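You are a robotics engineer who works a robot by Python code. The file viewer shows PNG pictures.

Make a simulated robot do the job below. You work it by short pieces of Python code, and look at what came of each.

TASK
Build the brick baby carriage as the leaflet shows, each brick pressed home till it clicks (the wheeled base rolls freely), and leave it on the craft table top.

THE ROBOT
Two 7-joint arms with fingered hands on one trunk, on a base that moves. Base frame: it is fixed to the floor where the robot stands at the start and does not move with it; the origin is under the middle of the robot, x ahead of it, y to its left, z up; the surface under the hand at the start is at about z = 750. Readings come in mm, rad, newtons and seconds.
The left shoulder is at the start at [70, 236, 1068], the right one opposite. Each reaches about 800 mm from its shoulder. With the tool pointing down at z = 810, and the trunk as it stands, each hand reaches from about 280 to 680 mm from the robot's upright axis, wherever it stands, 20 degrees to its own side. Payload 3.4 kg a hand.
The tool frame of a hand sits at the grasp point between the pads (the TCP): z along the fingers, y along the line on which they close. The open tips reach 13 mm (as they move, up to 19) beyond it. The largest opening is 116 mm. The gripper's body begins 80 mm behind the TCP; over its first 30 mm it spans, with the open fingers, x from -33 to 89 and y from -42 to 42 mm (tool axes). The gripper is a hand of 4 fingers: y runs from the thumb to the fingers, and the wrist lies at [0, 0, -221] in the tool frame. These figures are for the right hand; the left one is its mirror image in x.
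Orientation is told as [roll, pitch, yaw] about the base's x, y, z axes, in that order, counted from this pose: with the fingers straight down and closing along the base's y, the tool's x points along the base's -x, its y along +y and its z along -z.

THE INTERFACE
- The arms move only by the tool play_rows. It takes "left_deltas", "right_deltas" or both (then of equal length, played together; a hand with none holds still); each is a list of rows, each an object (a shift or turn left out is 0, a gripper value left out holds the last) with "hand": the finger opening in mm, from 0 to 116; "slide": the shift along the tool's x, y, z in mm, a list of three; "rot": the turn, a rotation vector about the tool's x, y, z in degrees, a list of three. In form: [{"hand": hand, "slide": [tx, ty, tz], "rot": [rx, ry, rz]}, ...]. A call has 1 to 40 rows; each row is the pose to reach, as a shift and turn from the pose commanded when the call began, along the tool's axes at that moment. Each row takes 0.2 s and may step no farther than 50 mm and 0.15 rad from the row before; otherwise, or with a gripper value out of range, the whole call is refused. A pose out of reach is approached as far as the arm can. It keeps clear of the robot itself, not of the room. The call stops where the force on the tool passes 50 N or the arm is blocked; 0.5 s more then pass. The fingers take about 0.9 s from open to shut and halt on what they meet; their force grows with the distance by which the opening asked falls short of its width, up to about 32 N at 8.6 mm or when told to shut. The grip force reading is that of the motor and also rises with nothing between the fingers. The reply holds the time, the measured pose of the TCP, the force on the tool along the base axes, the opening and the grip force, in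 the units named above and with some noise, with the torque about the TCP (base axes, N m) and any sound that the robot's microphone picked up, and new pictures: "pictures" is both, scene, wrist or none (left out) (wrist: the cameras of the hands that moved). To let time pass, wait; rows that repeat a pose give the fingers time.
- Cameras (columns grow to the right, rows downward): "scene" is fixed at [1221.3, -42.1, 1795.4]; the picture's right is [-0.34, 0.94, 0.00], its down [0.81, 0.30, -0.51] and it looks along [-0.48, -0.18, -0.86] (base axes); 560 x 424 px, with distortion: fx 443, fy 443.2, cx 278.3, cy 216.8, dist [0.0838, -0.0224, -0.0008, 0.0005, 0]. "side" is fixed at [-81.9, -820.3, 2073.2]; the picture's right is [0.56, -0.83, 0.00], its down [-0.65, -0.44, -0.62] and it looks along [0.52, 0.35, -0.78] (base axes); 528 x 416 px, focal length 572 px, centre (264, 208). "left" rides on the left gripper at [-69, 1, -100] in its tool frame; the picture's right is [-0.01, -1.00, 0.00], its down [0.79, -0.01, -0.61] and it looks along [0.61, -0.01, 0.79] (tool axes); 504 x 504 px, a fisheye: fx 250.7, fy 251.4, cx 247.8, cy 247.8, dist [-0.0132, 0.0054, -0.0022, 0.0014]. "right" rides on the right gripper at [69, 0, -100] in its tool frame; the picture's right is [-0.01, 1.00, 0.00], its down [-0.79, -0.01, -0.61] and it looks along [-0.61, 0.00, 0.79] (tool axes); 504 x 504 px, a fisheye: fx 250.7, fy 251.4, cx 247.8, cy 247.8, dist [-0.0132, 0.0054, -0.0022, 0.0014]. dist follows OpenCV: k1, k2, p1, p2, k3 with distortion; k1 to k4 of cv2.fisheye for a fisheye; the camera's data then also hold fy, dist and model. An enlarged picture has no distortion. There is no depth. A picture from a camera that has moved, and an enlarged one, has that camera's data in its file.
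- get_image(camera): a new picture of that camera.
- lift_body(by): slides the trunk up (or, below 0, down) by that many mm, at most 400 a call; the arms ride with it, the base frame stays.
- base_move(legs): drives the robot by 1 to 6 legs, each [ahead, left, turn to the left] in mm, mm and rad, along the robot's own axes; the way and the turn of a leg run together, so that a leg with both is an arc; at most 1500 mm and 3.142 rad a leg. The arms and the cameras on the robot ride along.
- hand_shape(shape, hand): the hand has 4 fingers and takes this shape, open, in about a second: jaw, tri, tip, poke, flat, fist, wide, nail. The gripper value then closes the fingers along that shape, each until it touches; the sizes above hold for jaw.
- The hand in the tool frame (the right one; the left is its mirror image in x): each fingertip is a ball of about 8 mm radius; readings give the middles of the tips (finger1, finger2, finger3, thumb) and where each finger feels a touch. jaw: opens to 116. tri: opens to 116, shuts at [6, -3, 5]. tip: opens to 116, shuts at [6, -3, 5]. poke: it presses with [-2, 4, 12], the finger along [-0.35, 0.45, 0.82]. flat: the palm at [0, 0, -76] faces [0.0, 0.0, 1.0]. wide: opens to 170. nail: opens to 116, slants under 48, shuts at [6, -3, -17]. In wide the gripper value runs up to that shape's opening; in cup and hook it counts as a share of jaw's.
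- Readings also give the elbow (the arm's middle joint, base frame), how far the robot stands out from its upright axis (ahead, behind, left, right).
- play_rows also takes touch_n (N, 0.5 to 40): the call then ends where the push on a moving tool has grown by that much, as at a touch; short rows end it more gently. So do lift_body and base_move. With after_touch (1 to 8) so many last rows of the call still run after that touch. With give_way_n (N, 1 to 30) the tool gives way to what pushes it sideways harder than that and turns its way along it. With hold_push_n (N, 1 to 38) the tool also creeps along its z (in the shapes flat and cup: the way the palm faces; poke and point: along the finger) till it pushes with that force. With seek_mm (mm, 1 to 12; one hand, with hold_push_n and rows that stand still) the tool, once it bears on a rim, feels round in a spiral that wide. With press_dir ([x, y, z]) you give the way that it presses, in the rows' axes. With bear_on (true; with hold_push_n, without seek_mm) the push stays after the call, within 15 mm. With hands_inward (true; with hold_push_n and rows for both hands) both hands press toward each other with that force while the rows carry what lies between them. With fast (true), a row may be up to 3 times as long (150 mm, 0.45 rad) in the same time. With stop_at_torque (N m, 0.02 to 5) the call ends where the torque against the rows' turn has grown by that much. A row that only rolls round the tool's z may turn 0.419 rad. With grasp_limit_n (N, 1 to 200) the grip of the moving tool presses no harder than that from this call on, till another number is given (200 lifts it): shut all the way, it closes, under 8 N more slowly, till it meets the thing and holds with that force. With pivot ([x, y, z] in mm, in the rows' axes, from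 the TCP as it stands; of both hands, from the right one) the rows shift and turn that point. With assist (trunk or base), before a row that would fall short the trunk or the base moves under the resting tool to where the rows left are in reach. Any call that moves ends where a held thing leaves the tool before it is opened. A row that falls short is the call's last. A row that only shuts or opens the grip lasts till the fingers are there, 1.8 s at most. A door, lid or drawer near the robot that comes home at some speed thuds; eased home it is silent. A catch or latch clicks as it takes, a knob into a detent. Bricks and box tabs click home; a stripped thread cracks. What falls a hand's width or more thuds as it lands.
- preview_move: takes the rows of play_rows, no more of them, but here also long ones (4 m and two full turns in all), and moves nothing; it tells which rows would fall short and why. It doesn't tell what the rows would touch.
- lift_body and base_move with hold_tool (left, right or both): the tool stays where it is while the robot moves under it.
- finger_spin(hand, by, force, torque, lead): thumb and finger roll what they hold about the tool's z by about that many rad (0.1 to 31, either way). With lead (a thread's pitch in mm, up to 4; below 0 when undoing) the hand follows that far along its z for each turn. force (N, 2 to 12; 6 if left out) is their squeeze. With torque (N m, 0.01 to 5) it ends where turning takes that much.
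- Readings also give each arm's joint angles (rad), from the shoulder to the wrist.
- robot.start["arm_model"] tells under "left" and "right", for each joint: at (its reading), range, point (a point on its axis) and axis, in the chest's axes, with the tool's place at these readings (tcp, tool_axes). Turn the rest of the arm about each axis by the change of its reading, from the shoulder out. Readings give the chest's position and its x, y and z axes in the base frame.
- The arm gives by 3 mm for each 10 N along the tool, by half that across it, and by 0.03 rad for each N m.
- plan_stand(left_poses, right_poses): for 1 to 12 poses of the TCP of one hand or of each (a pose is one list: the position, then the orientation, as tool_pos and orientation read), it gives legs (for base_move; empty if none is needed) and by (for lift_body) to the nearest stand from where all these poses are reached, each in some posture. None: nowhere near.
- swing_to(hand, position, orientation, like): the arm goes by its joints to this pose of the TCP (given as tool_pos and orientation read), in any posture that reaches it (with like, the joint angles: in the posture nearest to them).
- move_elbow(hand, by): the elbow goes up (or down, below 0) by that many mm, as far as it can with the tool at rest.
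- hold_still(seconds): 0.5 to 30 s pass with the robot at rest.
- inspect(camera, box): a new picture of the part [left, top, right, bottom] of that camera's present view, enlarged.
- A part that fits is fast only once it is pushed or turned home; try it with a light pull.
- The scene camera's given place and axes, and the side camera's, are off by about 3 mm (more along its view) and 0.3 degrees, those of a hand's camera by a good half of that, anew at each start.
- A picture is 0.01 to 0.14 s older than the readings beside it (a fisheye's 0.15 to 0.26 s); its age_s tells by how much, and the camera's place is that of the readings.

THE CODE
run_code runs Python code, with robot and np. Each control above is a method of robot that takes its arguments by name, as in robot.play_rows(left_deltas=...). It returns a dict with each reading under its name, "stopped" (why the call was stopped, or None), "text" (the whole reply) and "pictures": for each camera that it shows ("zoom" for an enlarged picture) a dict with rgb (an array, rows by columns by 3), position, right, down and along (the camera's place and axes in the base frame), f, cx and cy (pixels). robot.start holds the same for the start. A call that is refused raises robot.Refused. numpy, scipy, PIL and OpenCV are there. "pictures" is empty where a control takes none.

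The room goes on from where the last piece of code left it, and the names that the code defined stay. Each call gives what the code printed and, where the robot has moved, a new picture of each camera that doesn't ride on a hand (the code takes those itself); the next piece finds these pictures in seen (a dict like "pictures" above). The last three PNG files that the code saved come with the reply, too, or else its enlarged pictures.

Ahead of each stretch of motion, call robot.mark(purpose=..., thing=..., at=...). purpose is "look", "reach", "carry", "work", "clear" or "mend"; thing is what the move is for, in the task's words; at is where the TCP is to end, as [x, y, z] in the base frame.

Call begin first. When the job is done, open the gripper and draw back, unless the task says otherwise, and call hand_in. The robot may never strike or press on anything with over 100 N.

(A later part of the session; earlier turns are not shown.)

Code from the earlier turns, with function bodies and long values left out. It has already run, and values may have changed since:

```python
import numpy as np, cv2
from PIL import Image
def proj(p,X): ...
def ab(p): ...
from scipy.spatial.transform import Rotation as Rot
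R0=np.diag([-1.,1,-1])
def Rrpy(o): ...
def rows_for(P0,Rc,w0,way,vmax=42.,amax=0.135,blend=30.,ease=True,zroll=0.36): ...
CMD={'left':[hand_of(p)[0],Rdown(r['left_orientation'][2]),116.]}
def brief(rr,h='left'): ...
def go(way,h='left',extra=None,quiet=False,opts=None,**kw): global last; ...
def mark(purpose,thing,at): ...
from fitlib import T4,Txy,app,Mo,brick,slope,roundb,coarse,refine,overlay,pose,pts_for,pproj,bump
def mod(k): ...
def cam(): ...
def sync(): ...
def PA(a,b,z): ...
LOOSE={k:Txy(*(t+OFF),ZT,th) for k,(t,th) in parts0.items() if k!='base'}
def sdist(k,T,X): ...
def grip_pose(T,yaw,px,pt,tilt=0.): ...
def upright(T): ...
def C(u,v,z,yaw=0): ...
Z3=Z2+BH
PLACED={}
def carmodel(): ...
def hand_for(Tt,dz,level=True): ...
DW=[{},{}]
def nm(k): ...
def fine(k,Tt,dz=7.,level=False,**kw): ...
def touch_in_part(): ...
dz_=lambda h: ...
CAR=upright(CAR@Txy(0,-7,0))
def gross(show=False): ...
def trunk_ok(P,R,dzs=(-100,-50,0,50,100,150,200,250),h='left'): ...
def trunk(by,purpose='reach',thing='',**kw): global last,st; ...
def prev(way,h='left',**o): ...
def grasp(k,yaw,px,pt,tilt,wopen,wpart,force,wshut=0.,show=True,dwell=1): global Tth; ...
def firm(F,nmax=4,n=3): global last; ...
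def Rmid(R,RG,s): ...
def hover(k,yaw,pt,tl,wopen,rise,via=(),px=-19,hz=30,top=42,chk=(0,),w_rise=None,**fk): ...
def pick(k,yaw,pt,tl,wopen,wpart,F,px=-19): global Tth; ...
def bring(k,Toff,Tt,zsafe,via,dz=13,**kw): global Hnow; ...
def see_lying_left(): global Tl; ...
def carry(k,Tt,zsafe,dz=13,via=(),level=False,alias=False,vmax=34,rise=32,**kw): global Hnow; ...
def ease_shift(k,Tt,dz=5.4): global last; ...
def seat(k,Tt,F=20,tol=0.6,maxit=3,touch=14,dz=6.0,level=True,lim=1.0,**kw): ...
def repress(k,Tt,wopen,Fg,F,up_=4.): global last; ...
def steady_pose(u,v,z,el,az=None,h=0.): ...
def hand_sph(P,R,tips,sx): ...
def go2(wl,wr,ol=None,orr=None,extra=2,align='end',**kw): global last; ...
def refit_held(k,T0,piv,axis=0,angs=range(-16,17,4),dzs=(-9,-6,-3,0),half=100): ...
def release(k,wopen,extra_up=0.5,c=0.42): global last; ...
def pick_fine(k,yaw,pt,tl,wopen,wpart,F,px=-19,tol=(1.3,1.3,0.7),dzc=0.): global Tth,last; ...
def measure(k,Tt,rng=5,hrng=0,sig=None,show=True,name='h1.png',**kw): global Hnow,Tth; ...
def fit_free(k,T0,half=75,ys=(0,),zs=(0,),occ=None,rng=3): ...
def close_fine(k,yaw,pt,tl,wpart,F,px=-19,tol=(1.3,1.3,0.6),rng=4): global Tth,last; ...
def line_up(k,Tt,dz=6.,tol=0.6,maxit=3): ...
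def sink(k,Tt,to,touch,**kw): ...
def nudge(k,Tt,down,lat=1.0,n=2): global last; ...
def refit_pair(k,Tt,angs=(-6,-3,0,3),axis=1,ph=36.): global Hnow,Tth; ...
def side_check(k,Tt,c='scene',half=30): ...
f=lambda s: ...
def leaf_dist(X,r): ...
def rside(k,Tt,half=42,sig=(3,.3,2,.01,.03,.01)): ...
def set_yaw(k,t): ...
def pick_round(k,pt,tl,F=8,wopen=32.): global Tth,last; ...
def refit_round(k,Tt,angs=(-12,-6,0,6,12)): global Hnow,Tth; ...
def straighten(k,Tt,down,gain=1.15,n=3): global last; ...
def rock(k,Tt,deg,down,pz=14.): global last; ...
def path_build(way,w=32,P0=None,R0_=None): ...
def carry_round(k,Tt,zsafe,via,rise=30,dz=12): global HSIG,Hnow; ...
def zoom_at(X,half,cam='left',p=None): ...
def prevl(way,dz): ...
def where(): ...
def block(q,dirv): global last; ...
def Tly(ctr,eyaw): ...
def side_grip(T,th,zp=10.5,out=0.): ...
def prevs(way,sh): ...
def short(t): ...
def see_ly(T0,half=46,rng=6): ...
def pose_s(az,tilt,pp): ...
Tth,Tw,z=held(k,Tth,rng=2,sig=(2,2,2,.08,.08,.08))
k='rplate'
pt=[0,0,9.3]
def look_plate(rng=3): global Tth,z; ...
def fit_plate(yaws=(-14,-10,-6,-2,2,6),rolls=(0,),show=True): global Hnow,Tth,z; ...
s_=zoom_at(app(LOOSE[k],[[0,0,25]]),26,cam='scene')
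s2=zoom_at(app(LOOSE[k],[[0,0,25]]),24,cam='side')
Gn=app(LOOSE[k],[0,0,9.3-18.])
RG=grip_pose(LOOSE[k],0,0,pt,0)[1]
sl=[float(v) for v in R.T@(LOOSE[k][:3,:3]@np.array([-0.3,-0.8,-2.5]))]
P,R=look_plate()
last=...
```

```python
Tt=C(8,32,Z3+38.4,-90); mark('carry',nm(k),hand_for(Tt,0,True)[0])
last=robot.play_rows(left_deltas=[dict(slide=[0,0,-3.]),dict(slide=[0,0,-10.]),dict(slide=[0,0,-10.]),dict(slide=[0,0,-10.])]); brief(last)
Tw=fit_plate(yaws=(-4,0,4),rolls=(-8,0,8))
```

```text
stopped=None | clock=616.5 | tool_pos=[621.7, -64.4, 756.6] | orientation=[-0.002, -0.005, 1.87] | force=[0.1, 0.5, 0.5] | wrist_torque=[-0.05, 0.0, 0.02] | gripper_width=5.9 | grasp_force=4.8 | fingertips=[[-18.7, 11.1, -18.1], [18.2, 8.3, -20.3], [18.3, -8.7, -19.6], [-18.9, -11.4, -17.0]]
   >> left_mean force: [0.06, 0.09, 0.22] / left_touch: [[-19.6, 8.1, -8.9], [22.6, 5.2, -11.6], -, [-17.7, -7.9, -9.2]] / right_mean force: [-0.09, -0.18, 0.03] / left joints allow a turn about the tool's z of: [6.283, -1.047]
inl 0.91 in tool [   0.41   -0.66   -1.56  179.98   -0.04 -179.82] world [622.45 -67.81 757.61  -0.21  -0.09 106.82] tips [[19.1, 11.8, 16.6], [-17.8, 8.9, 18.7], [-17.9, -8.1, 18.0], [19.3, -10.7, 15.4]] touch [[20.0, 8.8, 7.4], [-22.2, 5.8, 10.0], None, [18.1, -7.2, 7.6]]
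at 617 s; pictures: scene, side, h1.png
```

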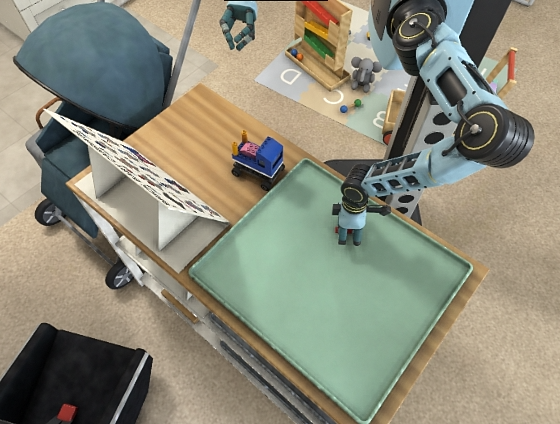

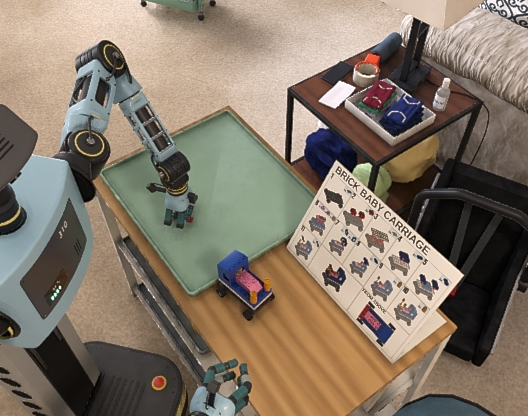

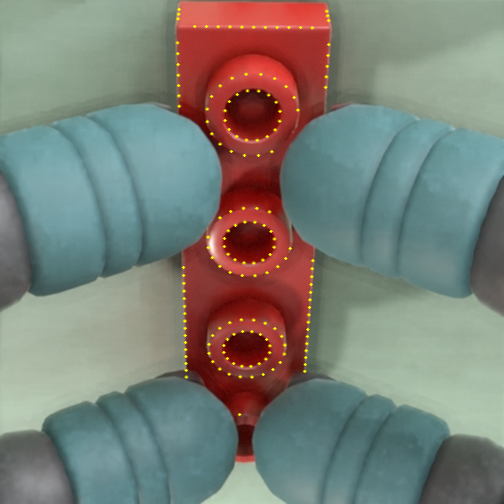

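```python
P,R=sync(); robot.mark(purpose='mend',thing=nm(k),at=[float(x) for x in P-[0,0,7]])
last=robot.play_rows(left_deltas=[dict(slide=[0,0,3.]),dict(slide=[0,0,5.]),dict(slide=[0,0,5.5]),dict(slide=[0,0,5.5],hand=24.),dict(slide=[0,0,7.]),dict(slide=[0,0,7.]),dict(slide=[0,0,7.])]); CMD['left'][2]=24.; brief(last)
LOOSE[k]=upright(Tw); LOOSE[k][2,3]=752.5
P,R=look_plate()
```

```text
stopped=None | clock=619.0 | tool_pos=[622.0, -64.7, 750.7] | orientation=[-0.002, -0.005, 1.87] | force=[0.7, 0.6, 0.1] | wrist_torque=[0.02, -0.04, -0.01] | gripper_width=24.3 | grasp_force=0.1 | fingertips=[[-19.2, 19.5, -18.2], [19.0, 20.9, -18.0], [18.7, -20.0, -18.5], [-19.1, -20.2, -17.2]]
   >> left_mean force: [0.1, 0.01, -0.18] / right_mean force: [-0.03, -0.16, 0.07] / left joints allow a turn about the tool's z of: [6.283, -1.222]
held change in part axes [ 1.66 -0.26  0.67 -0.03  0.04  0.77] inl 0.93
plate in tool [   0.06   -0.32   -4.17 -179.95   -0.2   179.51] tips [[19.4, 19.7, 14.1], [-18.8, 21.4, 13.7], [-18.9, -19.5, 14.3], [18.9, -20.0, 13.1]]
at 619 s; pictures: scene, side, h1.png
```

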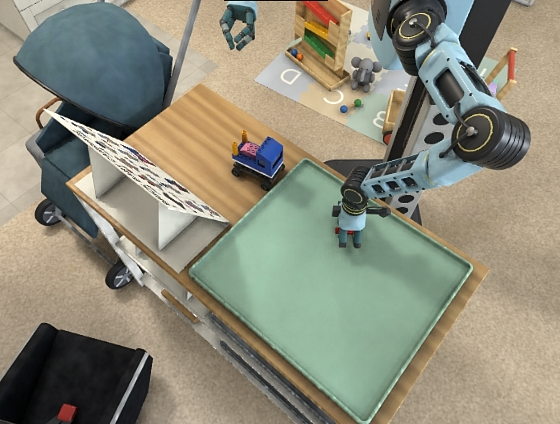

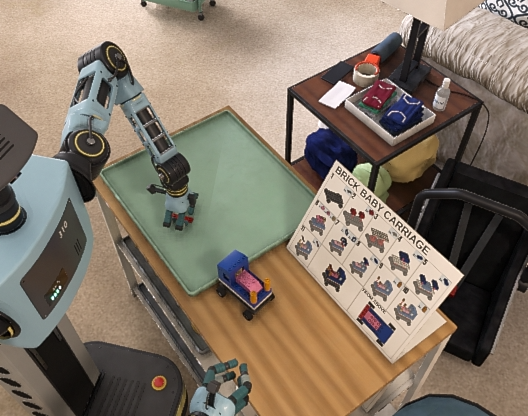

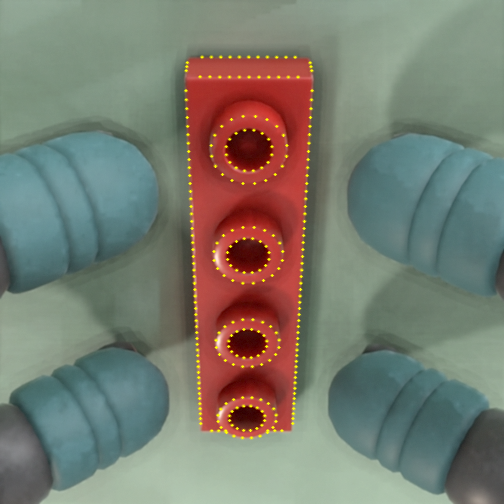

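```python
mark('reach',nm(k),P)
last=robot.play_rows(left_deltas=[dict(hand=0.)]*3,grasp_limit_n=12); CMD['left'][2]=0.; brief(last)
firm(12,n=3,nmax=2); brief(last)
Tw=fit_plate(yaws=(-8,-4,0,4,8),rolls=(-8,0,8))
```

```text
stopped=None | clock=620.8 | tool_pos=[621.0, -64.0, 752.2] | orientation=[-0.002, -0.004, 1.872] | force=[0.2, 0.5, 3.7] | wrist_torque=[0.03, 0.0, 0.04] | gripper_width=6.8 | grasp_force=11.4 | fingertips=[[-19.4, 11.3, -17.3], [18.6, 11.2, -17.8], [19.3, -11.5, -17.7], [-19.2, -10.2, -18.3]]
   >> left_mean force: [-0.08, 0.16, 2.19] / left_touch: [[-21.7, 7.9, -10.2], [14.4, 7.7, -10.6], [21.6, -8.3, -10.3], [-14.7, -6.7, -9.9]] / right_mean force: [0.05, -0.09, 0.21] / left joints allow a turn about the tool's z of: [6.283, -1.222]
grip 11.4 6.8 [[-19.4, 11.3, -17.3], [18.6, 11.2, -17.8], [19.3, -11.5, -17.7], [-19.2, -10.2, -18.3]] 620.8
stopped=None | clock=620.8 | tool_pos=[621.0, -64.0, 752.2] | orientation=[-0.002, -0.004, 1.872] | force=[0.2, 0.5, 3.7] | wrist_torque=[0.03, 0.0, 0.04] | gripper_width=6.8 | grasp_force=11.4 | fingertips=[[-19.4, 11.3, -17.3], [18.6, 11.2, -17.8], [19.3, -11.5, -17.7], [-19.2, -10.2, -18.3]]
   >> left_mean force: [-0.08, 0.16, 2.19] / left_touch: [[-21.7, 7.9, -10.2], [14.4, 7.7, -10.6], [21.6, -8.3, -10.3], [-14.7, -6.7, -9.9]] / right_mean force: [0.05, -0.09, 0.21] / left joints allow a turn about the tool's z of: [6.283, -1.222]
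inl 0.91 in tool [   0.4    -0.49   -3.32 -179.58   -0.6   179.15] world [621.33 -66.73 752.11   0.41   0.43 107.99] tips [[19.8, 11.6, 14.1], [-18.2, 12.1, 14.2], [-19.2, -10.6, 14.3], [19.3, -9.9, 15.3]] touch [[22.2, 8.1, 7.0], [-13.9, 8.4, 7.1], [-21.4, -7.4, 6.8], [14.9, -6.4, 6.8]]
at 621 s; pictures: scene, side, h1.png
```

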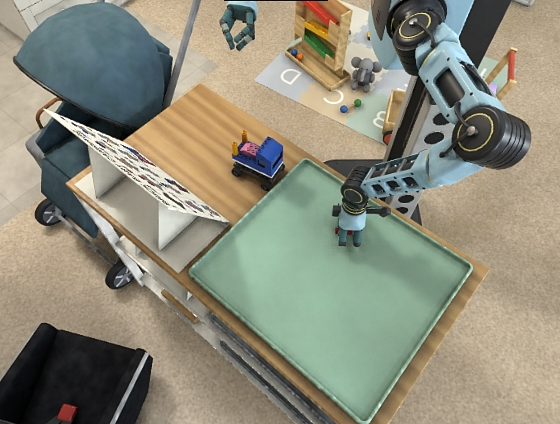

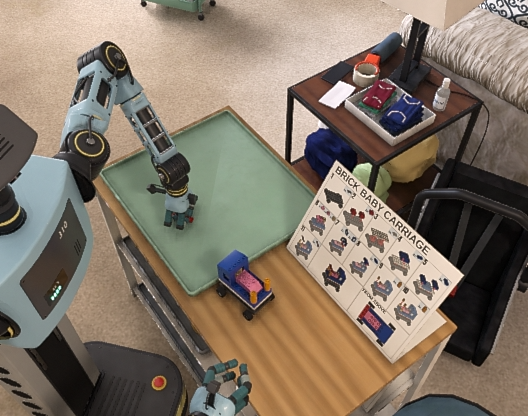

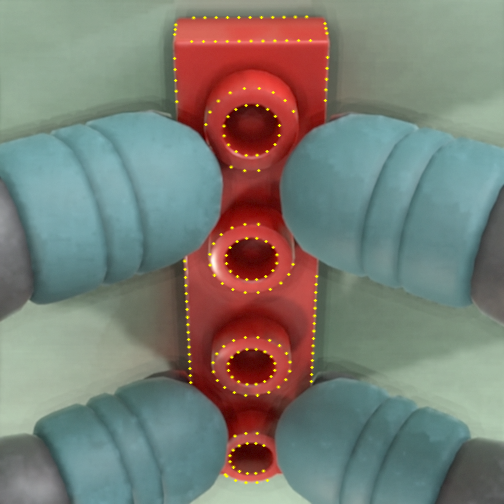

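```python
mark('carry',nm(k),hand_for(Tt,0,True)[0])
last=robot.play_rows(left_deltas=[dict(slide=[0,0,-3.]),dict(slide=[0,0,-11.]),dict(slide=[0,0,-11.]),dict(slide=[0,0,-11.])]); brief(last)
Tw=fit_plate(yaws=(-4,0,4),rolls=(-8,0,8))
```

```text
stopped=None | clock=621.8 | tool_pos=[618.9, -64.2, 761.5] | orientation=[-0.001, -0.004, 1.87] | force=[-0.1, 0.2, 0.2] | wrist_torque=[0.02, -0.04, -0.01] | gripper_width=6.5 | grasp_force=12.3 | fingertips=[[-19.4, 11.3, -17.3], [18.6, 11.2, -17.8], [19.3, -11.5, -17.7], [-19.2, -10.2, -18.3]]
   >> left_mean force: [-0.16, -0.05, 0.6] / left_touch: [[-21.2, 7.8, -9.8], [13.6, 7.5, -10.4], [19.4, -7.7, -10.0], [-14.5, -5.7, -9.7]] / right_mean force: [0.06, 0.44, 0.09] / left joints allow a turn about the tool's z of: [6.283, -1.047]
inl 0.9 in tool [  0.7   -0.64  -2.86 179.55  -0.79 179.46] world [621.63 -66.91 761.9   -0.44   0.67 107.51] tips [[20.0, 11.6, 14.8], [-18.0, 11.9, 14.8], [-18.9, -10.8, 14.5], [19.6, -9.9, 15.6]] touch [[21.9, 8.2, 7.3], [-12.9, 8.2, 7.4], [-18.9, -6.9, 6.8], [15.1, -5.3, 7.0]]
at 622 s; pictures: scene, side, h1.png
```

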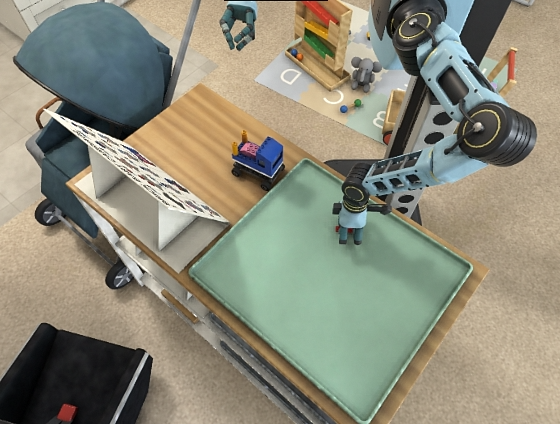

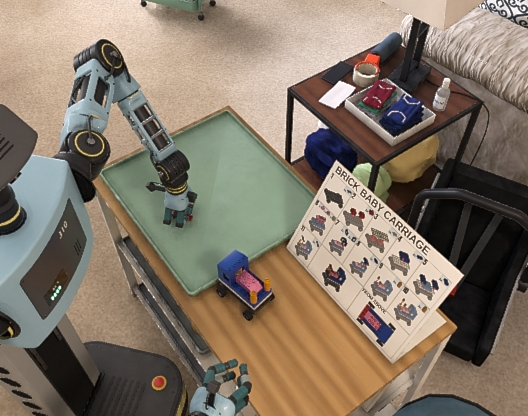

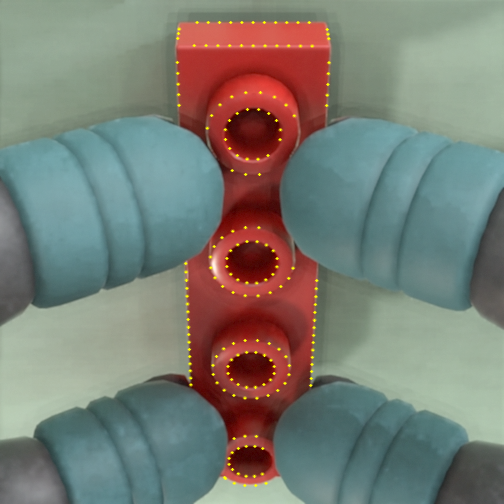

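```python
def nail_sph(w):
    X=[];r=[]
    for sx in (-19,19):
        for sy in (-1,1):
            t=np.array([sx,sy*(w/2+8),-17.5]); kn=np.array([sx,sy*np.interp(w,[6,26,48],[57,64,68]),np.interp(w,[6,26,48],[-39,-44,-47])]); b=np.array([sx,sy*30,-82.])
            for s in np.linspace(0,1,8): X.append(t+(kn-t)*s); r.append(8+3.5*s)
            for s in np.linspace(.25,1,4): X.append(kn+(b-kn)*s); r.append(11.5)
    return np.array(X),np.array(r)
def path_nail(way,w,part=True,P0=None,R0_=None):
    Pp,Rp=(CMD['left'][0],CMD['left'][1]) if P0 is None else (P0,R0_); o=[]; X0,r_=nail_sph(w)
    if part: Xp=app(Tth,mod(k).X[::9]); X0=np.vstack([X0,Xp]); r_=np.r_[r_,np.zeros(len(Xp))]
    for P_,R_,w_ in way:
        c=[min((sdist(kk,CAR@T_,X0@Rmid(Rp,R_,s).T+Pp+(P_-Pp)*s)-r_).min() for kk,T_ in PLACED.items()) for s in np.linspace(.1,1,12)]
        o.append(round(float(min(c)),1)); Pp,Rp=P_,R_
    return o
P,R=sync(); Hnow=T4(P,R); G,RG=hand_for(Tt,14,True); G0,_=hand_for(Tt,0,True)
way=[(P+[0,0,25],R,None),(PA(635,30,865),Rmid(R,RG,.35),None),(PA(635,-70,908),Rmid(R,RG,.7),None),(PA(622,-160,908),Rmid(R,RG,.95),None),(G+[0,0,16],RG,None),(G,RG,None)]
pb=path_nail(way,7); t=prev(way,vmax=32,blend=14); print(pb,t,ab(G),G[2],'seated clearance',path_nail([(G0,RG,None)],7,part=False,P0=G,R0_=RG),path_nail([(G0,RG,None)],24,part=False,P0=G,R0_=RG))
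if t.startswith('every') and min(pb)>7:
    mark('carry',nm(k),G0); rr=go(way,extra=DW,opts=dict(vmax=32,blend=14))
    if not rr['stopped']:
        HSIG=(.5,.6,.6,.02,.015,.015); E=measure(k,Tt,rng=6,hrng=1); print(pose(Tth),touch_in_part())
```

```text
[191.6, 92.2, 38.3, 24.0, 25.8, 10.1] every row is in reach [ 616.47 -217.44] 874.0514050748928 seated clearance [4.3] [9.8]
stopped=None | clock=626.5 | tool_pos=[503.7, -415.0, 876.0] | orientation=[0.014, -0.026, -0.185] | force=[-0.3, 0.0, 0.6] | wrist_torque=[-0.01, 0.02, 0.0] | gripper_width=5.6 | grasp_force=11.8 | fingertips=[[-19.4, 11.3, -17.3], [18.7, 10.2, -17.5], [19.3, -10.2, -18.0], [-19.2, -10.2, -18.3]]
   >> left_mean force: [0.13, -0.57, -0.3] / left_touch: [[-21.1, 7.9, -10.3], [17.4, 7.3, -10.3], [20.7, -7.7, -10.1], [-20.3, -7.9, -10.7]] / right_mean force: [-0.05, -0.36, 0.01] / left joints allow a turn about the tool's z of: [3.316, -2.618]
   rows 21 cam-hand [ 501.69 -415.44  873.06] off cmd [-1.79  1.5  -0.99] rot(deg) [ 0.23 -0.2   0.25] q [1.255, 0.841, -1.471, 1.798, -1.827, 1.504, 0.419] chest z 1191.5
held change in part axes [ 0.07 -0.11 -0.16  1.15 -0.21 -0.45] inl 0.94
car [ 513.05 -361.86  746.33   -0.51    0.05   79.95] moved [ 0.31  0.8  -1.47] inl [0.87] n 1290 sd [0.07 0.19 0.15]
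ERR part vs place (x,y,z,rx,ry,rz) [-1.39  0.35 14.18  1.58 -0.41 -0.31]
[   0.64   -0.75   -2.71 -179.31   -0.58  179.91] [[21.7, 8.7, 7.7], [-16.8, 8.2, 7.3], [-20.1, -6.8, 7.3], [20.8, -7.1, 8.3]]
at 627 s; pictures: scene, side, h1.png
```

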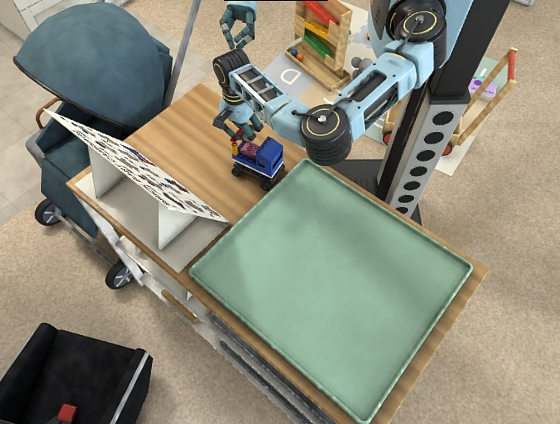

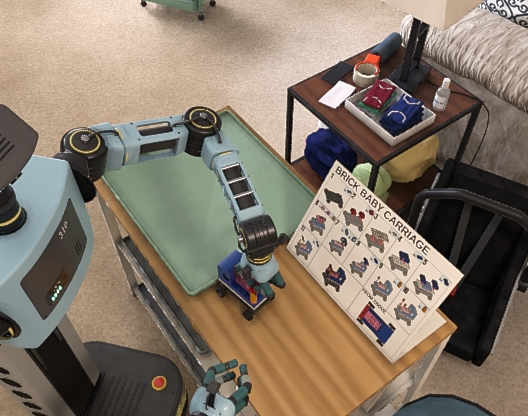

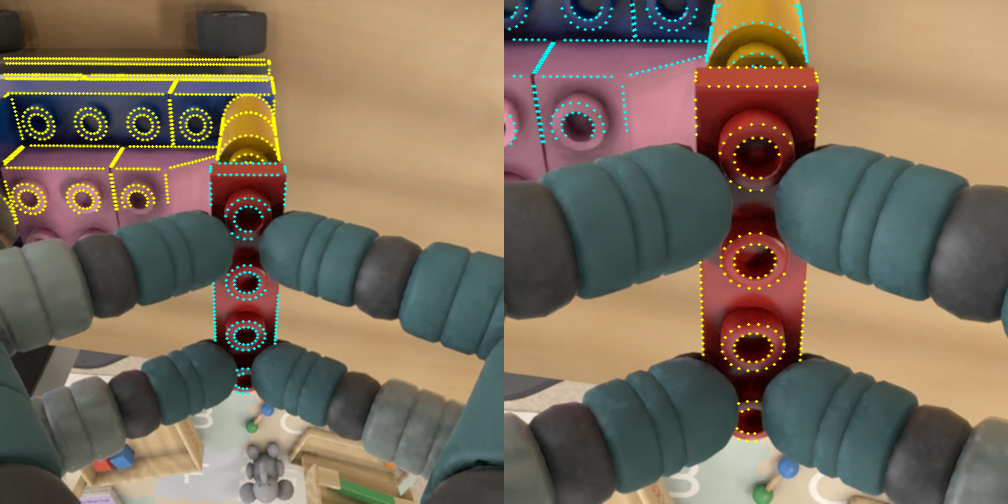

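```python
E=fine(k,Tt,dz=6.5,level=True,hrng=1); print(pose(Tth),last['left_gripper_width'],last.get('left_touch'))
```

```text
held change in part axes [-0.01  0.07 -0.02  0.4   0.   -0.05] inl 0.92
car [ 512.67 -361.89  746.86   -0.5     0.29   79.84] moved [-0.1   0.37  0.54] inl [0.89] n 1059 sd [0.08 0.21 0.18]
ERR part vs place (x,y,z,rx,ry,rz) [ 0.35 -0.32  7.28  0.69  0.12 -0.33]
[   0.65   -0.68   -2.69 -178.91   -0.59  179.96] 5.6 [[-20.9, 8.3, -9.8], [17.7, 7.6, -9.9], [20.4, -7.1, -10.1], [-19.6, -8.1, -10.2]]
at 628 s; pictures: scene, side, h1.png
```

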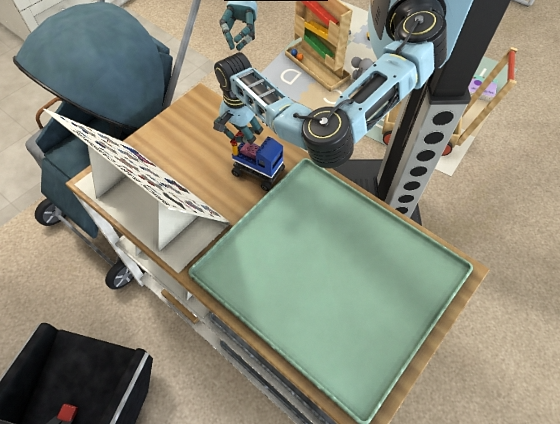

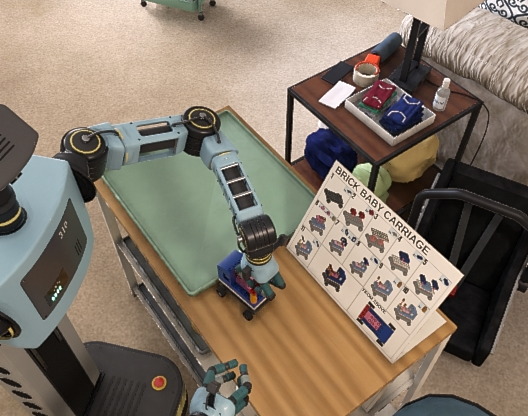

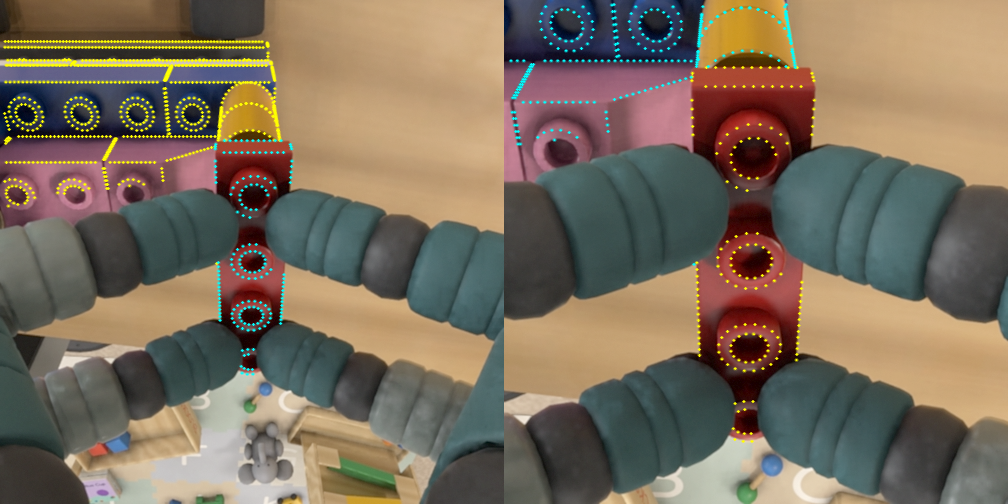

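```python
ck,E=sink(k,Tt,-3.,8)
print(pose(Tth),last['left_gripper_width'],last['left_force'])
```

```text
stopped=stopped in row 8 (left hand): the force on the tool changed by as much as was asked; the commanded pose now lies on the row's line, as far along as the tool got | clock=629.8 | tool_pos=[505.1, -416.4, 861.4] | orientation=[-0.012, -0.016, -0.174] | force=[0.1, 0.0, 2.3] | wrist_torque=[-0.03, 0.04, 0.02] | gripper_width=6.0 | grasp_force=12.5 | fingertips=[[-18.8, 11.0, -19.3], [18.7, 10.2, -17.5], [18.9, -9.9, -18.2], [-19.4, -10.9, -17.4]]
   >> left_touch: [[-20.8, 7.4, -9.6], [17.0, 7.3, -10.2], [16.2, -8.6, -9.6], [-20.6, -8.5, -9.7]] / left joints allow a turn about the tool's z of: [3.316, -2.618] / stopped in row 8 (left hand): the force on the tool changed by as much as was asked; the commanded pose now lies on the row's line, as far along as the tool got
   rows 8 cam-hand [ 502.38 -417.01  858.7 ] off cmd [-0.35 -1.25  2.05] rot(deg) [-0.15  0.16  0.14] q [1.248, 0.855, -1.504, 1.792, -1.84, 1.435, 0.419] chest z 1189.9
held change in part axes [-0.04 -0.09  0.17  0.88  0.11  0.14] inl 0.94
car [ 512.83 -363.01  746.43   -0.56    0.25   80.  ] moved [-1.07 -0.35 -0.44] inl [0.87] n 963 sd [0.08 0.2  0.2 ]
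ERR part vs place (x,y,z,rx,ry,rz) [-0.53 -0.23 -0.3   1.36  0.42  0.12]
tips [[19.3, 12.3, 16.3], [-18.1, 11.5, 14.0], [-18.4, -8.5, 15.4], [19.9, -9.7, 15.1]] no click
[   0.69   -0.78   -2.86 -178.02   -0.7   179.82] 6.0 [0.1, 0.0, 2.3]
at 630 s; pictures: scene, side, h1.png
```

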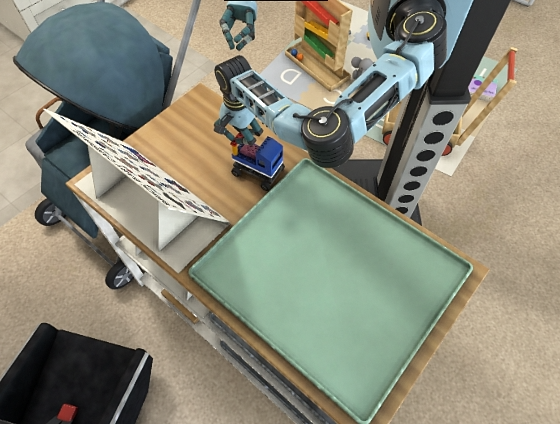

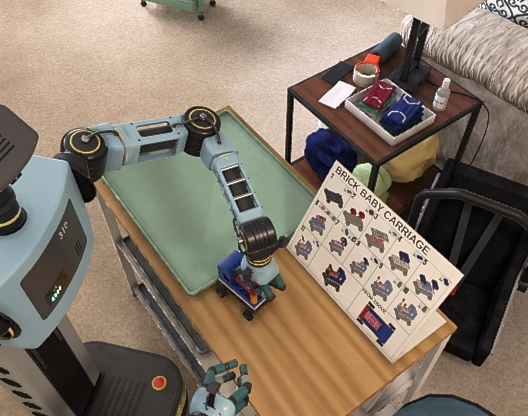

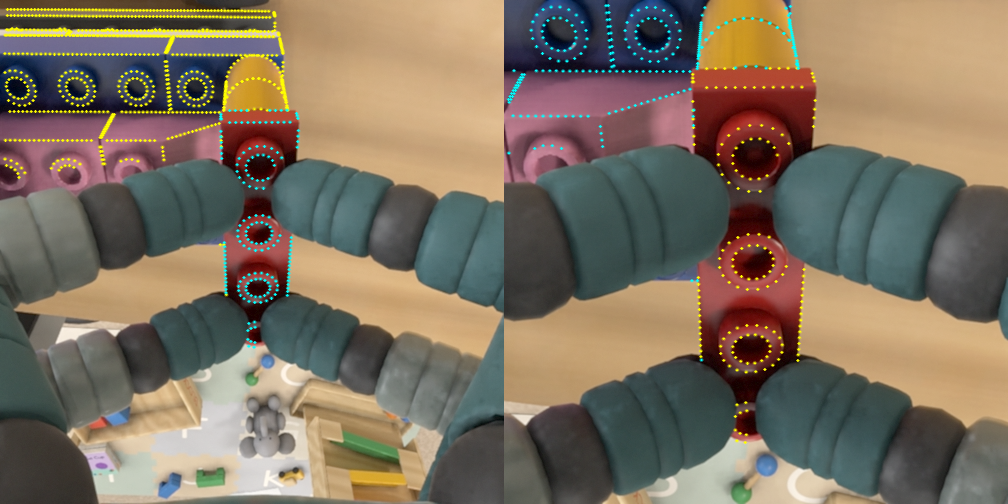

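```python
ck,E=nudge(k,Tt,2.0,lat=0.)
gross()
```

```text
stopped=None | clock=630.8 | tool_pos=[505.1, -415.1, 861.0] | orientation=[-0.014, -0.016, -0.174] | force=[-1.6, 0.1, 3.3] | wrist_torque=[0.01, 0.16, 0.02] | gripper_width=5.9 | grasp_force=12.6 | fingertips=[[-18.8, 11.0, -19.3], [18.9, 8.5, -19.3], [18.9, -9.9, -18.2], [-19.3, -9.8, -18.3]]
   >> left_mean force: [-1.25, -0.02, 5.42] / left_touch: [[-19.9, 7.1, -9.6], [17.2, 7.0, -10.9], [16.7, -7.4, -10.3], [-20.8, -8.4, -10.1]] / right_mean force: [-0.02, -0.25, -0.06] / left joints allow a turn about the tool's z of: [3.316, -2.618]
held change in part axes [0.05 0.09 0.01 0.81 0.05 0.06] inl 0.94
car [ 511.81 -362.07  746.     -0.43    0.02   80.03] moved [ 0.75  1.17 -0.42] inl [0.89] n 916 sd [0.09 0.24 0.22]
ERR part vs place (x,y,z,rx,ry,rz) [-0.44 -0.11 -0.2   2.06  0.45  0.15]
tips [[19.3, 12.4, 16.1], [-18.4, 10.0, 15.7], [-18.5, -8.4, 15.5], [19.7, -8.4, 16.1]] no click
side car vs belief [ 0.73 -3.44  0.13  0.22  0.3   0.19] inl 0.81
scene car vs belief [-1.08 -4.56 -0.05  0.01 -0.13  0.13] inl 0.75
at 631 s; pictures: scene, side, h1.png
```

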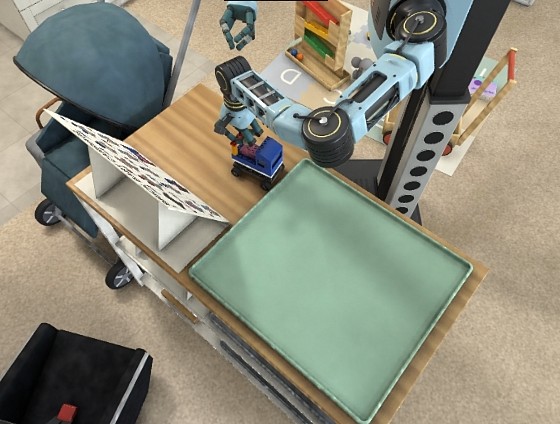

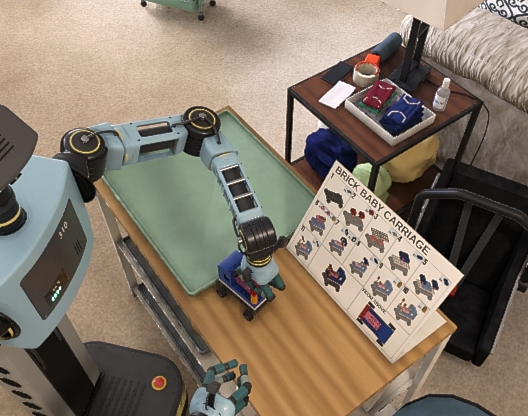

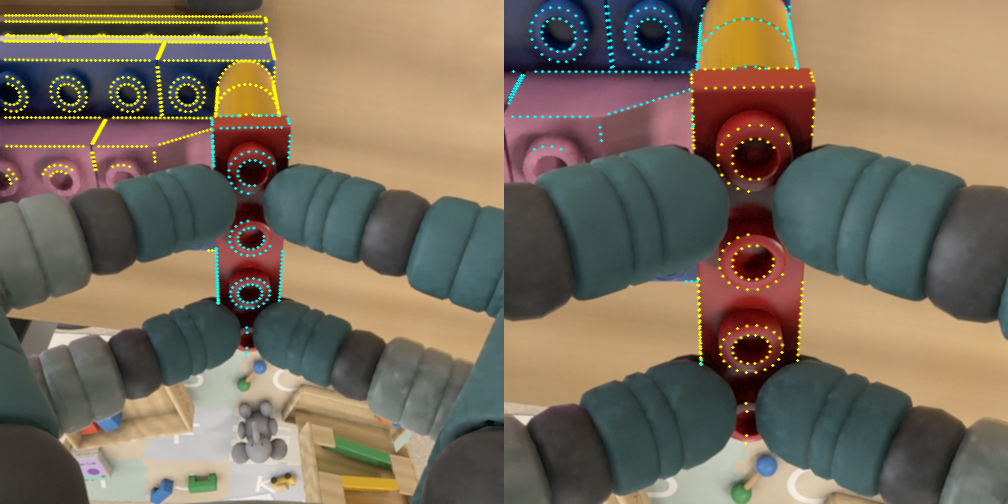

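```python
Xq=app(CAR@Tt,[[0,0,0]])
a=zoom_at(Xq,20,cam='scene'); b=zoom_at(Xq,18,cam='side')
pr=robot.get_image(camera='right')['pictures']['right']; print(proj(pr,Xq))
c=zoom_at(Xq,42,cam='right')
Image.fromarray(np.hstack([a['rgb'][:410],b['rgb'][:410],c['rgb'][40:450]])).save('h1.png'); print(last['text'])
```

```text
[[199.48 140.34]]
clock: 630.8
left_tool_pos: [505.1, -415.1, 861.0]
left_orientation: [-0.014, -0.016, -0.174]
left_force: [-1.6, 0.1, 3.3]
left_mean force: [-1.25, -0.02, 5.42]
left_wrist_torque: [0.01, 0.16, 0.02]
left_gripper_width: 5.9
left_grasp_force: 12.6
left_shape: nail
left_fingertips: [[-18.8, 11.0, -19.3], [18.9, 8.5, -19.3], [18.9, -9.9, -18.2], [-19.3, -9.8, -18.3]]
left_touch: [[-19.9, 7.1, -9.6], [17.2, 7.0, -10.9], [16.7, -7.4, -10.3], [-20.8, -8.4, -10.1]]
left_joint angles: [1.246, 0.857, -1.504, 1.792, -1.84, 1.433, 0.417]
left_elbow: [646.9, -143.1, 1128.8]
right_tool_pos: [262.8, -518.8, 965.4]
right_orientation: [0.003, 1.219, -3.008]
right_force: [0.7, -0.2, -0.2]
right_mean force: [-0.02, -0.25, -0.06]
right_wrist_torque: [0.05, 0.0, 0.03]
right_gripper_width: 4.3
right_grasp_force: 0.0
right_shape: jaw
right_fingertips: [[18.4, 10.2, 3.7], [-19.4, 10.2, 5.0], [-19.1, -10.0, 5.2], [17.9, -9.5, 4.4]]
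right_joint angles: [0.827, 1.03, -1.141, 1.855, -0.867, 0.609, -2.826]
right_elbow: [-203.1, -392.7, 1088.5]
left joints allow a turn about the tool's z of: [3.316, -2.618]
trunk travel left (down, up): [-698.0, 242.0]
robot x, y, heading: [161.0, -50.1, -1.212]
stands out: [537.0, 263.0, 489.0, 530.0]
chest position: [156.4, -49.4, 1190.7]
chest axes: [[0.3482, -0.9374, -0.0018], [0.9374, 0.3482, 0.0006], [0.0, -0.0019, 1.0]]
at 631 s; pictures: h1.png
```

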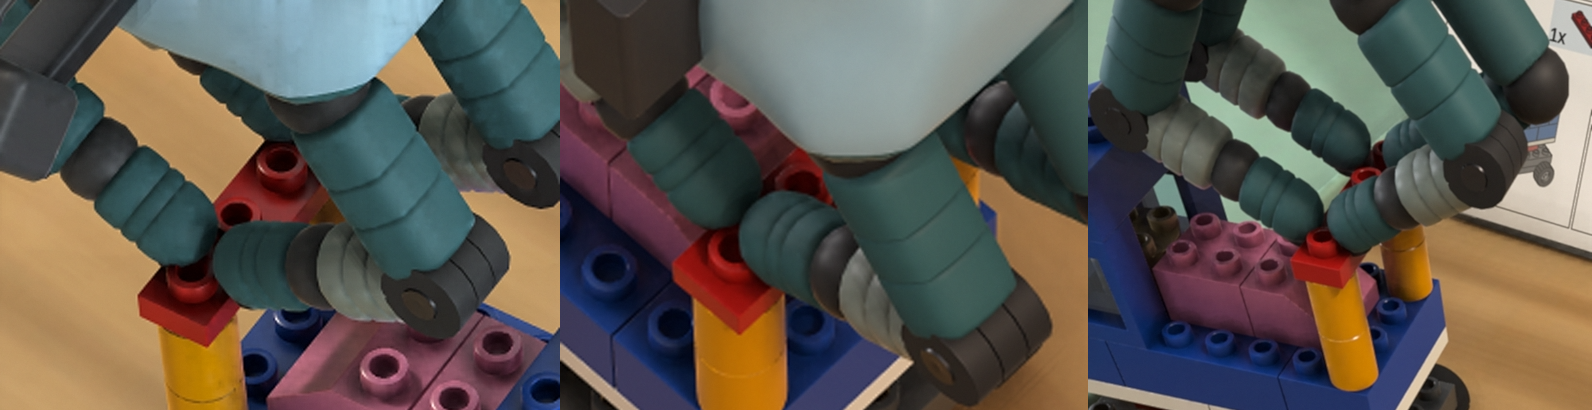

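```python
R=Hnow[:3,:3]; f=lambda h:[float(x) for x in R.T@np.array([0,0,-h])]
rows=[dict(slide=f(1.3*s),rot=[0.6*s,1.4*s,0]) for s in (.5,1,1,1)]
print(Rot.from_matrix(Rrpy(last['left_orientation'])@Rot.from_rotvec(np.radians([0.6,1.4,0])).as_matrix()@R0.T).as_euler('xyz'))
rows=[dict(slide=f(1.3*s),rot=[-0.6*s,1.4*s,0]) for s in (.5,1,1,1)]
eul=Rot.from_matrix(Rrpy(last['left_orientation'])@Rot.from_rotvec(np.radians([-0.6,1.4,0])).as_matrix()@R0.T).as_euler('xyz'); print(eul)
if abs(eul[0])<0.012 and 0<eul[1]<0.015:
    last=robot.play_rows(left_deltas=rows,pivot=[24,0,-3]); brief(last); ck='click' in last['text']
    E=measure(k,Tt,rng=2.5,yaws=(0,),hrng=2); print('CLICK' if ck else 'no click'); gross()
```

```text
[-0.02  0.01 -0.17]
[-0.    0.01 -0.17]
stopped=None | clock=632.0 | tool_pos=[503.6, -416.3, 860.4] | orientation=[-0.008, 0.003, -0.179] | force=[-0.6, -0.1, 9.7] | wrist_torque=[0.01, -0.17, -0.06] | gripper_width=4.3 | grasp_force=5.2 | fingertips=[[-18.8, 10.1, -19.0], [18.6, 9.8, -17.9], [19.7, -7.7, -18.6], [-18.4, -8.4, -19.1]]
   >> left_mean force: [-0.1, -0.26, 9.01] / left_touch: [[-21.4, 6.6, -10.0], [21.3, 5.6, -10.0], [20.3, -6.5, -14.0], [-21.8, -5.9, -14.1]] / right_mean force: [-0.01, 0.44, 0.13] / left joints allow a turn about the tool's z of: [3.316, -2.618] / heard: click
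held change in part axes [-0.13 -0.92  0.31 -1.05 -0.56  0.18] inl 0.88
car [ 511.84 -363.03  746.2    -0.49    0.15   80.08] moved [-0.93 -0.2   0.2 ] inl [0.87] n 929 sd [0.09 0.23 0.21]
ERR part vs place (x,y,z,rx,ry,rz) [-0.67  0.04 -0.66  1.43  0.84  0.21]
CLICK
side car vs belief [ 2.01 -3.18  0.06  0.29  0.11  0.2 ] inl 0.8
scene car vs belief [ 0.21 -4.35 -0.13  0.13 -0.27  0.13] inl 0.77
at 632 s; pictures: scene, side, h1.png
```

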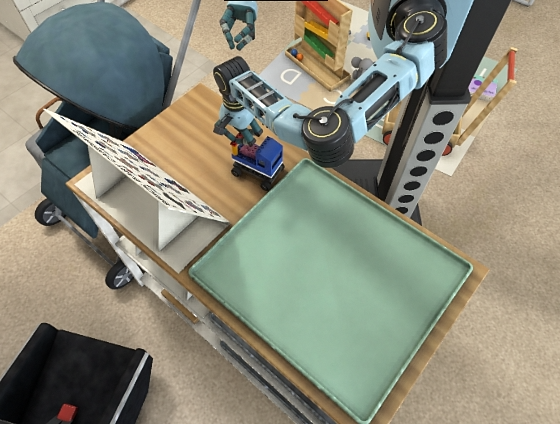

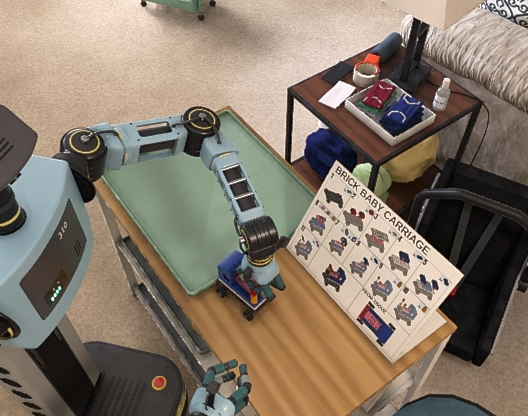

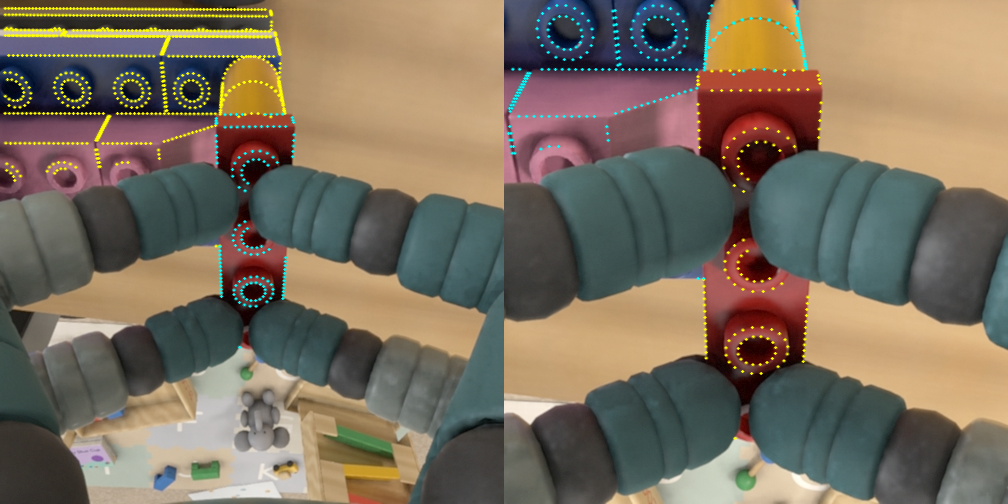

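```python
rows=[dict(rot=[0,-1.7*s,0]) for s in (.5,1,1,1)]
last=robot.play_rows(left_deltas=rows,pivot=[0,0,-3]); brief(last)
E=measure(k,Tt,rng=2.5,yaws=(0,),hrng=2); gross()
```

```text
stopped=None | clock=633.0 | tool_pos=[503.6, -416.8, 860.3] | orientation=[-0.009, -0.017, -0.178] | force=[1.6, 0.5, 8.0] | wrist_torque=[0.04, 0.1, -0.03] | gripper_width=4.3 | grasp_force=5.3 | fingertips=[[-18.8, 10.1, -19.0], [18.9, 9.0, -19.2], [19.3, -8.5, -20.1], [-18.4, -8.4, -19.1]]
   >> left_mean force: [1.38, -0.15, 9.46] / left_touch: [[-21.8, 7.2, -9.7], [17.0, 5.7, -10.9], [22.4, -4.9, -15.5], [-21.1, -5.0, -12.7]] / right_mean force: [-0.47, -0.14, 0.3] / left joints allow a turn about the tool's z of: [3.316, -2.618]
held change in part axes [ 0.17 -0.    0.28 -0.52  0.51  0.15] inl 0.89
car [ 511.49 -361.45  745.98   -0.55    0.06   80.08] moved [ 1.49  0.61 -0.21] inl [0.87] n 894 sd [0.09 0.23 0.22]
ERR part vs place (x,y,z,rx,ry,rz) [-0.41  0.02 -0.53  0.88  0.31  0.29]
side car vs belief [ 0.16 -3.83  0.14  0.3   0.21  0.19] inl 0.79
scene car vs belief [-1.69 -4.95 -0.07  0.08 -0.18  0.14] inl 0.75
at 633 s; pictures: scene, side, h1.png
```

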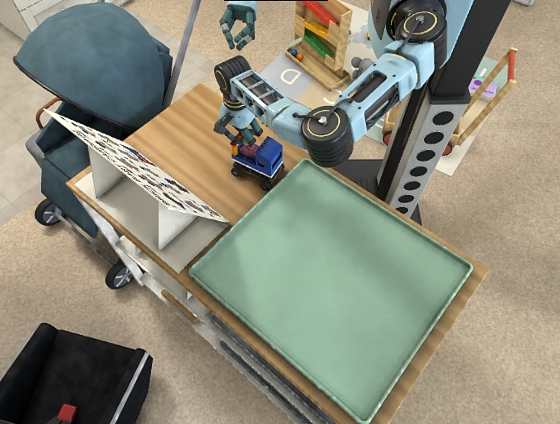

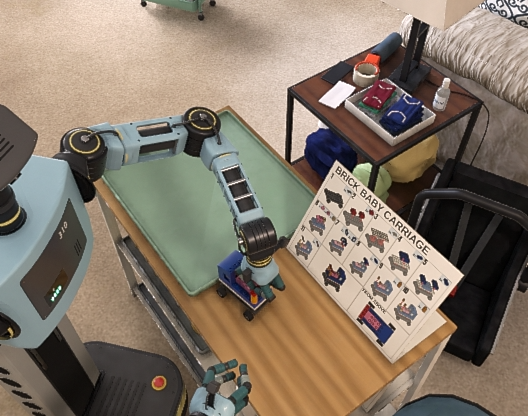

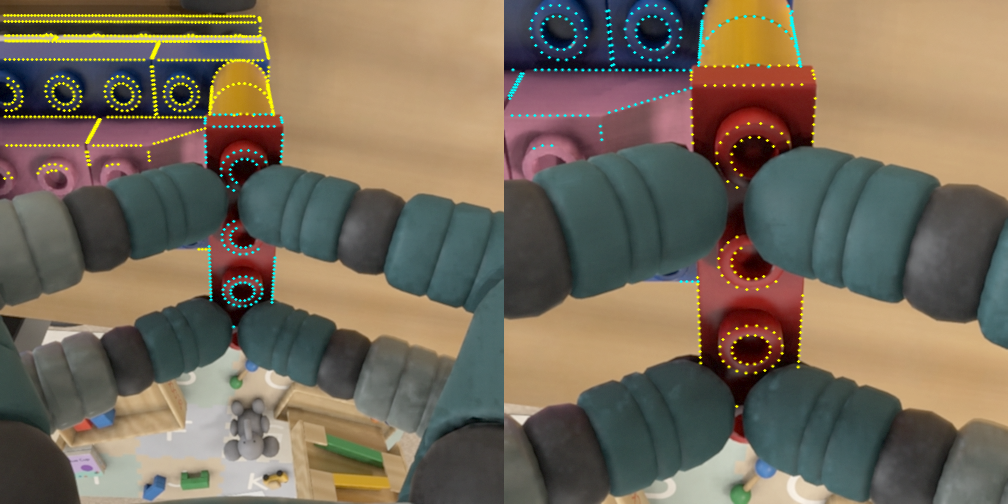

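```python
release(k,24.,extra_up=0.5,c=0.42)
PLACED[k]=C(8,32,Z3+38.4,90); mcar=carmodel(); LOOSE.pop(k,None)
P,R=CMD['left'][:2]
way=[(P+[0,0,40],R,24.),(PA(600,-120,975),R,80.)]
print(path_nail(way[:1],24,part=False),prev(way,blend=14))
print(pose(CAR))
```

```text
released [-0.2, 0.1, 0.5] 26.3 None []
[9.1] every row is in reach
[ 511.49 -361.45  745.98   -0.55    0.06   80.08]
at 634 s; pictures: scene, side
```

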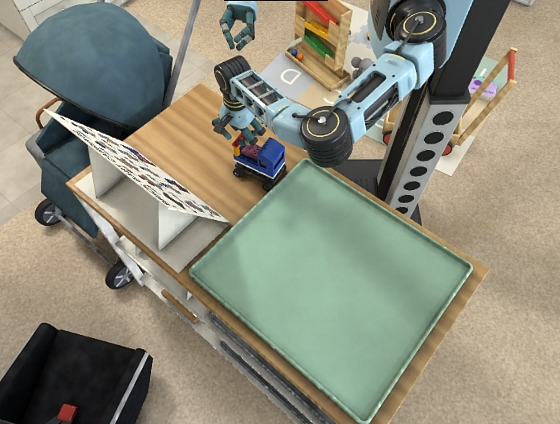

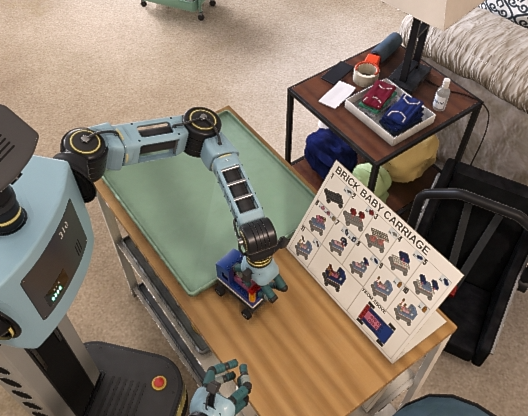

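```python
P,R=sync(); CMD['left'][2]=24.
way=[(P+[0,0,45],R,24.),(P+[0,0,75],R,40.),(PA(560,-90,990),R,90.)]
rowsL=rows_for(*CMD['left'],way,blend=20); n=len(rowsL)
rowsR=[dict(hand=float(4+86*(i+1)/n)) for i in range(n)]
t=robot.preview_move(left_deltas=rowsL,right_deltas=rowsR)['text'].split('\n')[0]; print(t,path_nail(way,26,part=False))
if t.startswith('every'):
    mark('clear','baby carriage',way[-1][0])
    last=robot.play_rows(left_deltas=rowsL+[rowsL[-1]],right_deltas=rowsR+[rowsR[-1]]); brief(last); sync(); CMD['left'][2]=90.; print(last['right_gripper_width'])
    gross(show=True)
    Xq=app(CAR,[[0,0,62]]); a=zoom_at(Xq,48,cam='scene'); b=zoom_at(Xq,46,cam='side'); c=zoom_at(Xq,85,cam='right')
    Image.fromarray(np.hstack([a['rgb'][:410],b['rgb'][:410],c['rgb'][47:457]])).save('h1.png')
```

```text
every row is in reach [10.2, 46.7, 74.0]
stopped=None | clock=637.0 | tool_pos=[498.0, -277.3, 990.6] | orientation=[-0.007, -0.018, -0.177] | force=[0.3, 0.1, 0.1] | wrist_torque=[0.02, -0.04, -0.03] | gripper_width=88.4 | grasp_force=0.0 | fingertips=[[-19.2, 53.6, 4.7], [19.5, 52.5, 5.3], [18.7, -52.8, 3.7], [-19.3, -53.1, 3.8]]
   >> left joints allow a turn about the tool's z of: [3.491, -2.269] / right joints allow a turn about the tool's z of: [6.283, -0.349]
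90.1
side car vs belief [ 6.89 -4.03 -0.05  0.16  0.1   0.21] inl 0.82
scene car vs belief [ 4.82 -5.11  0.23  0.09 -0.16  0.15] inl 0.77
at 637 s; pictures: scene, side, g.png, h1.png
```

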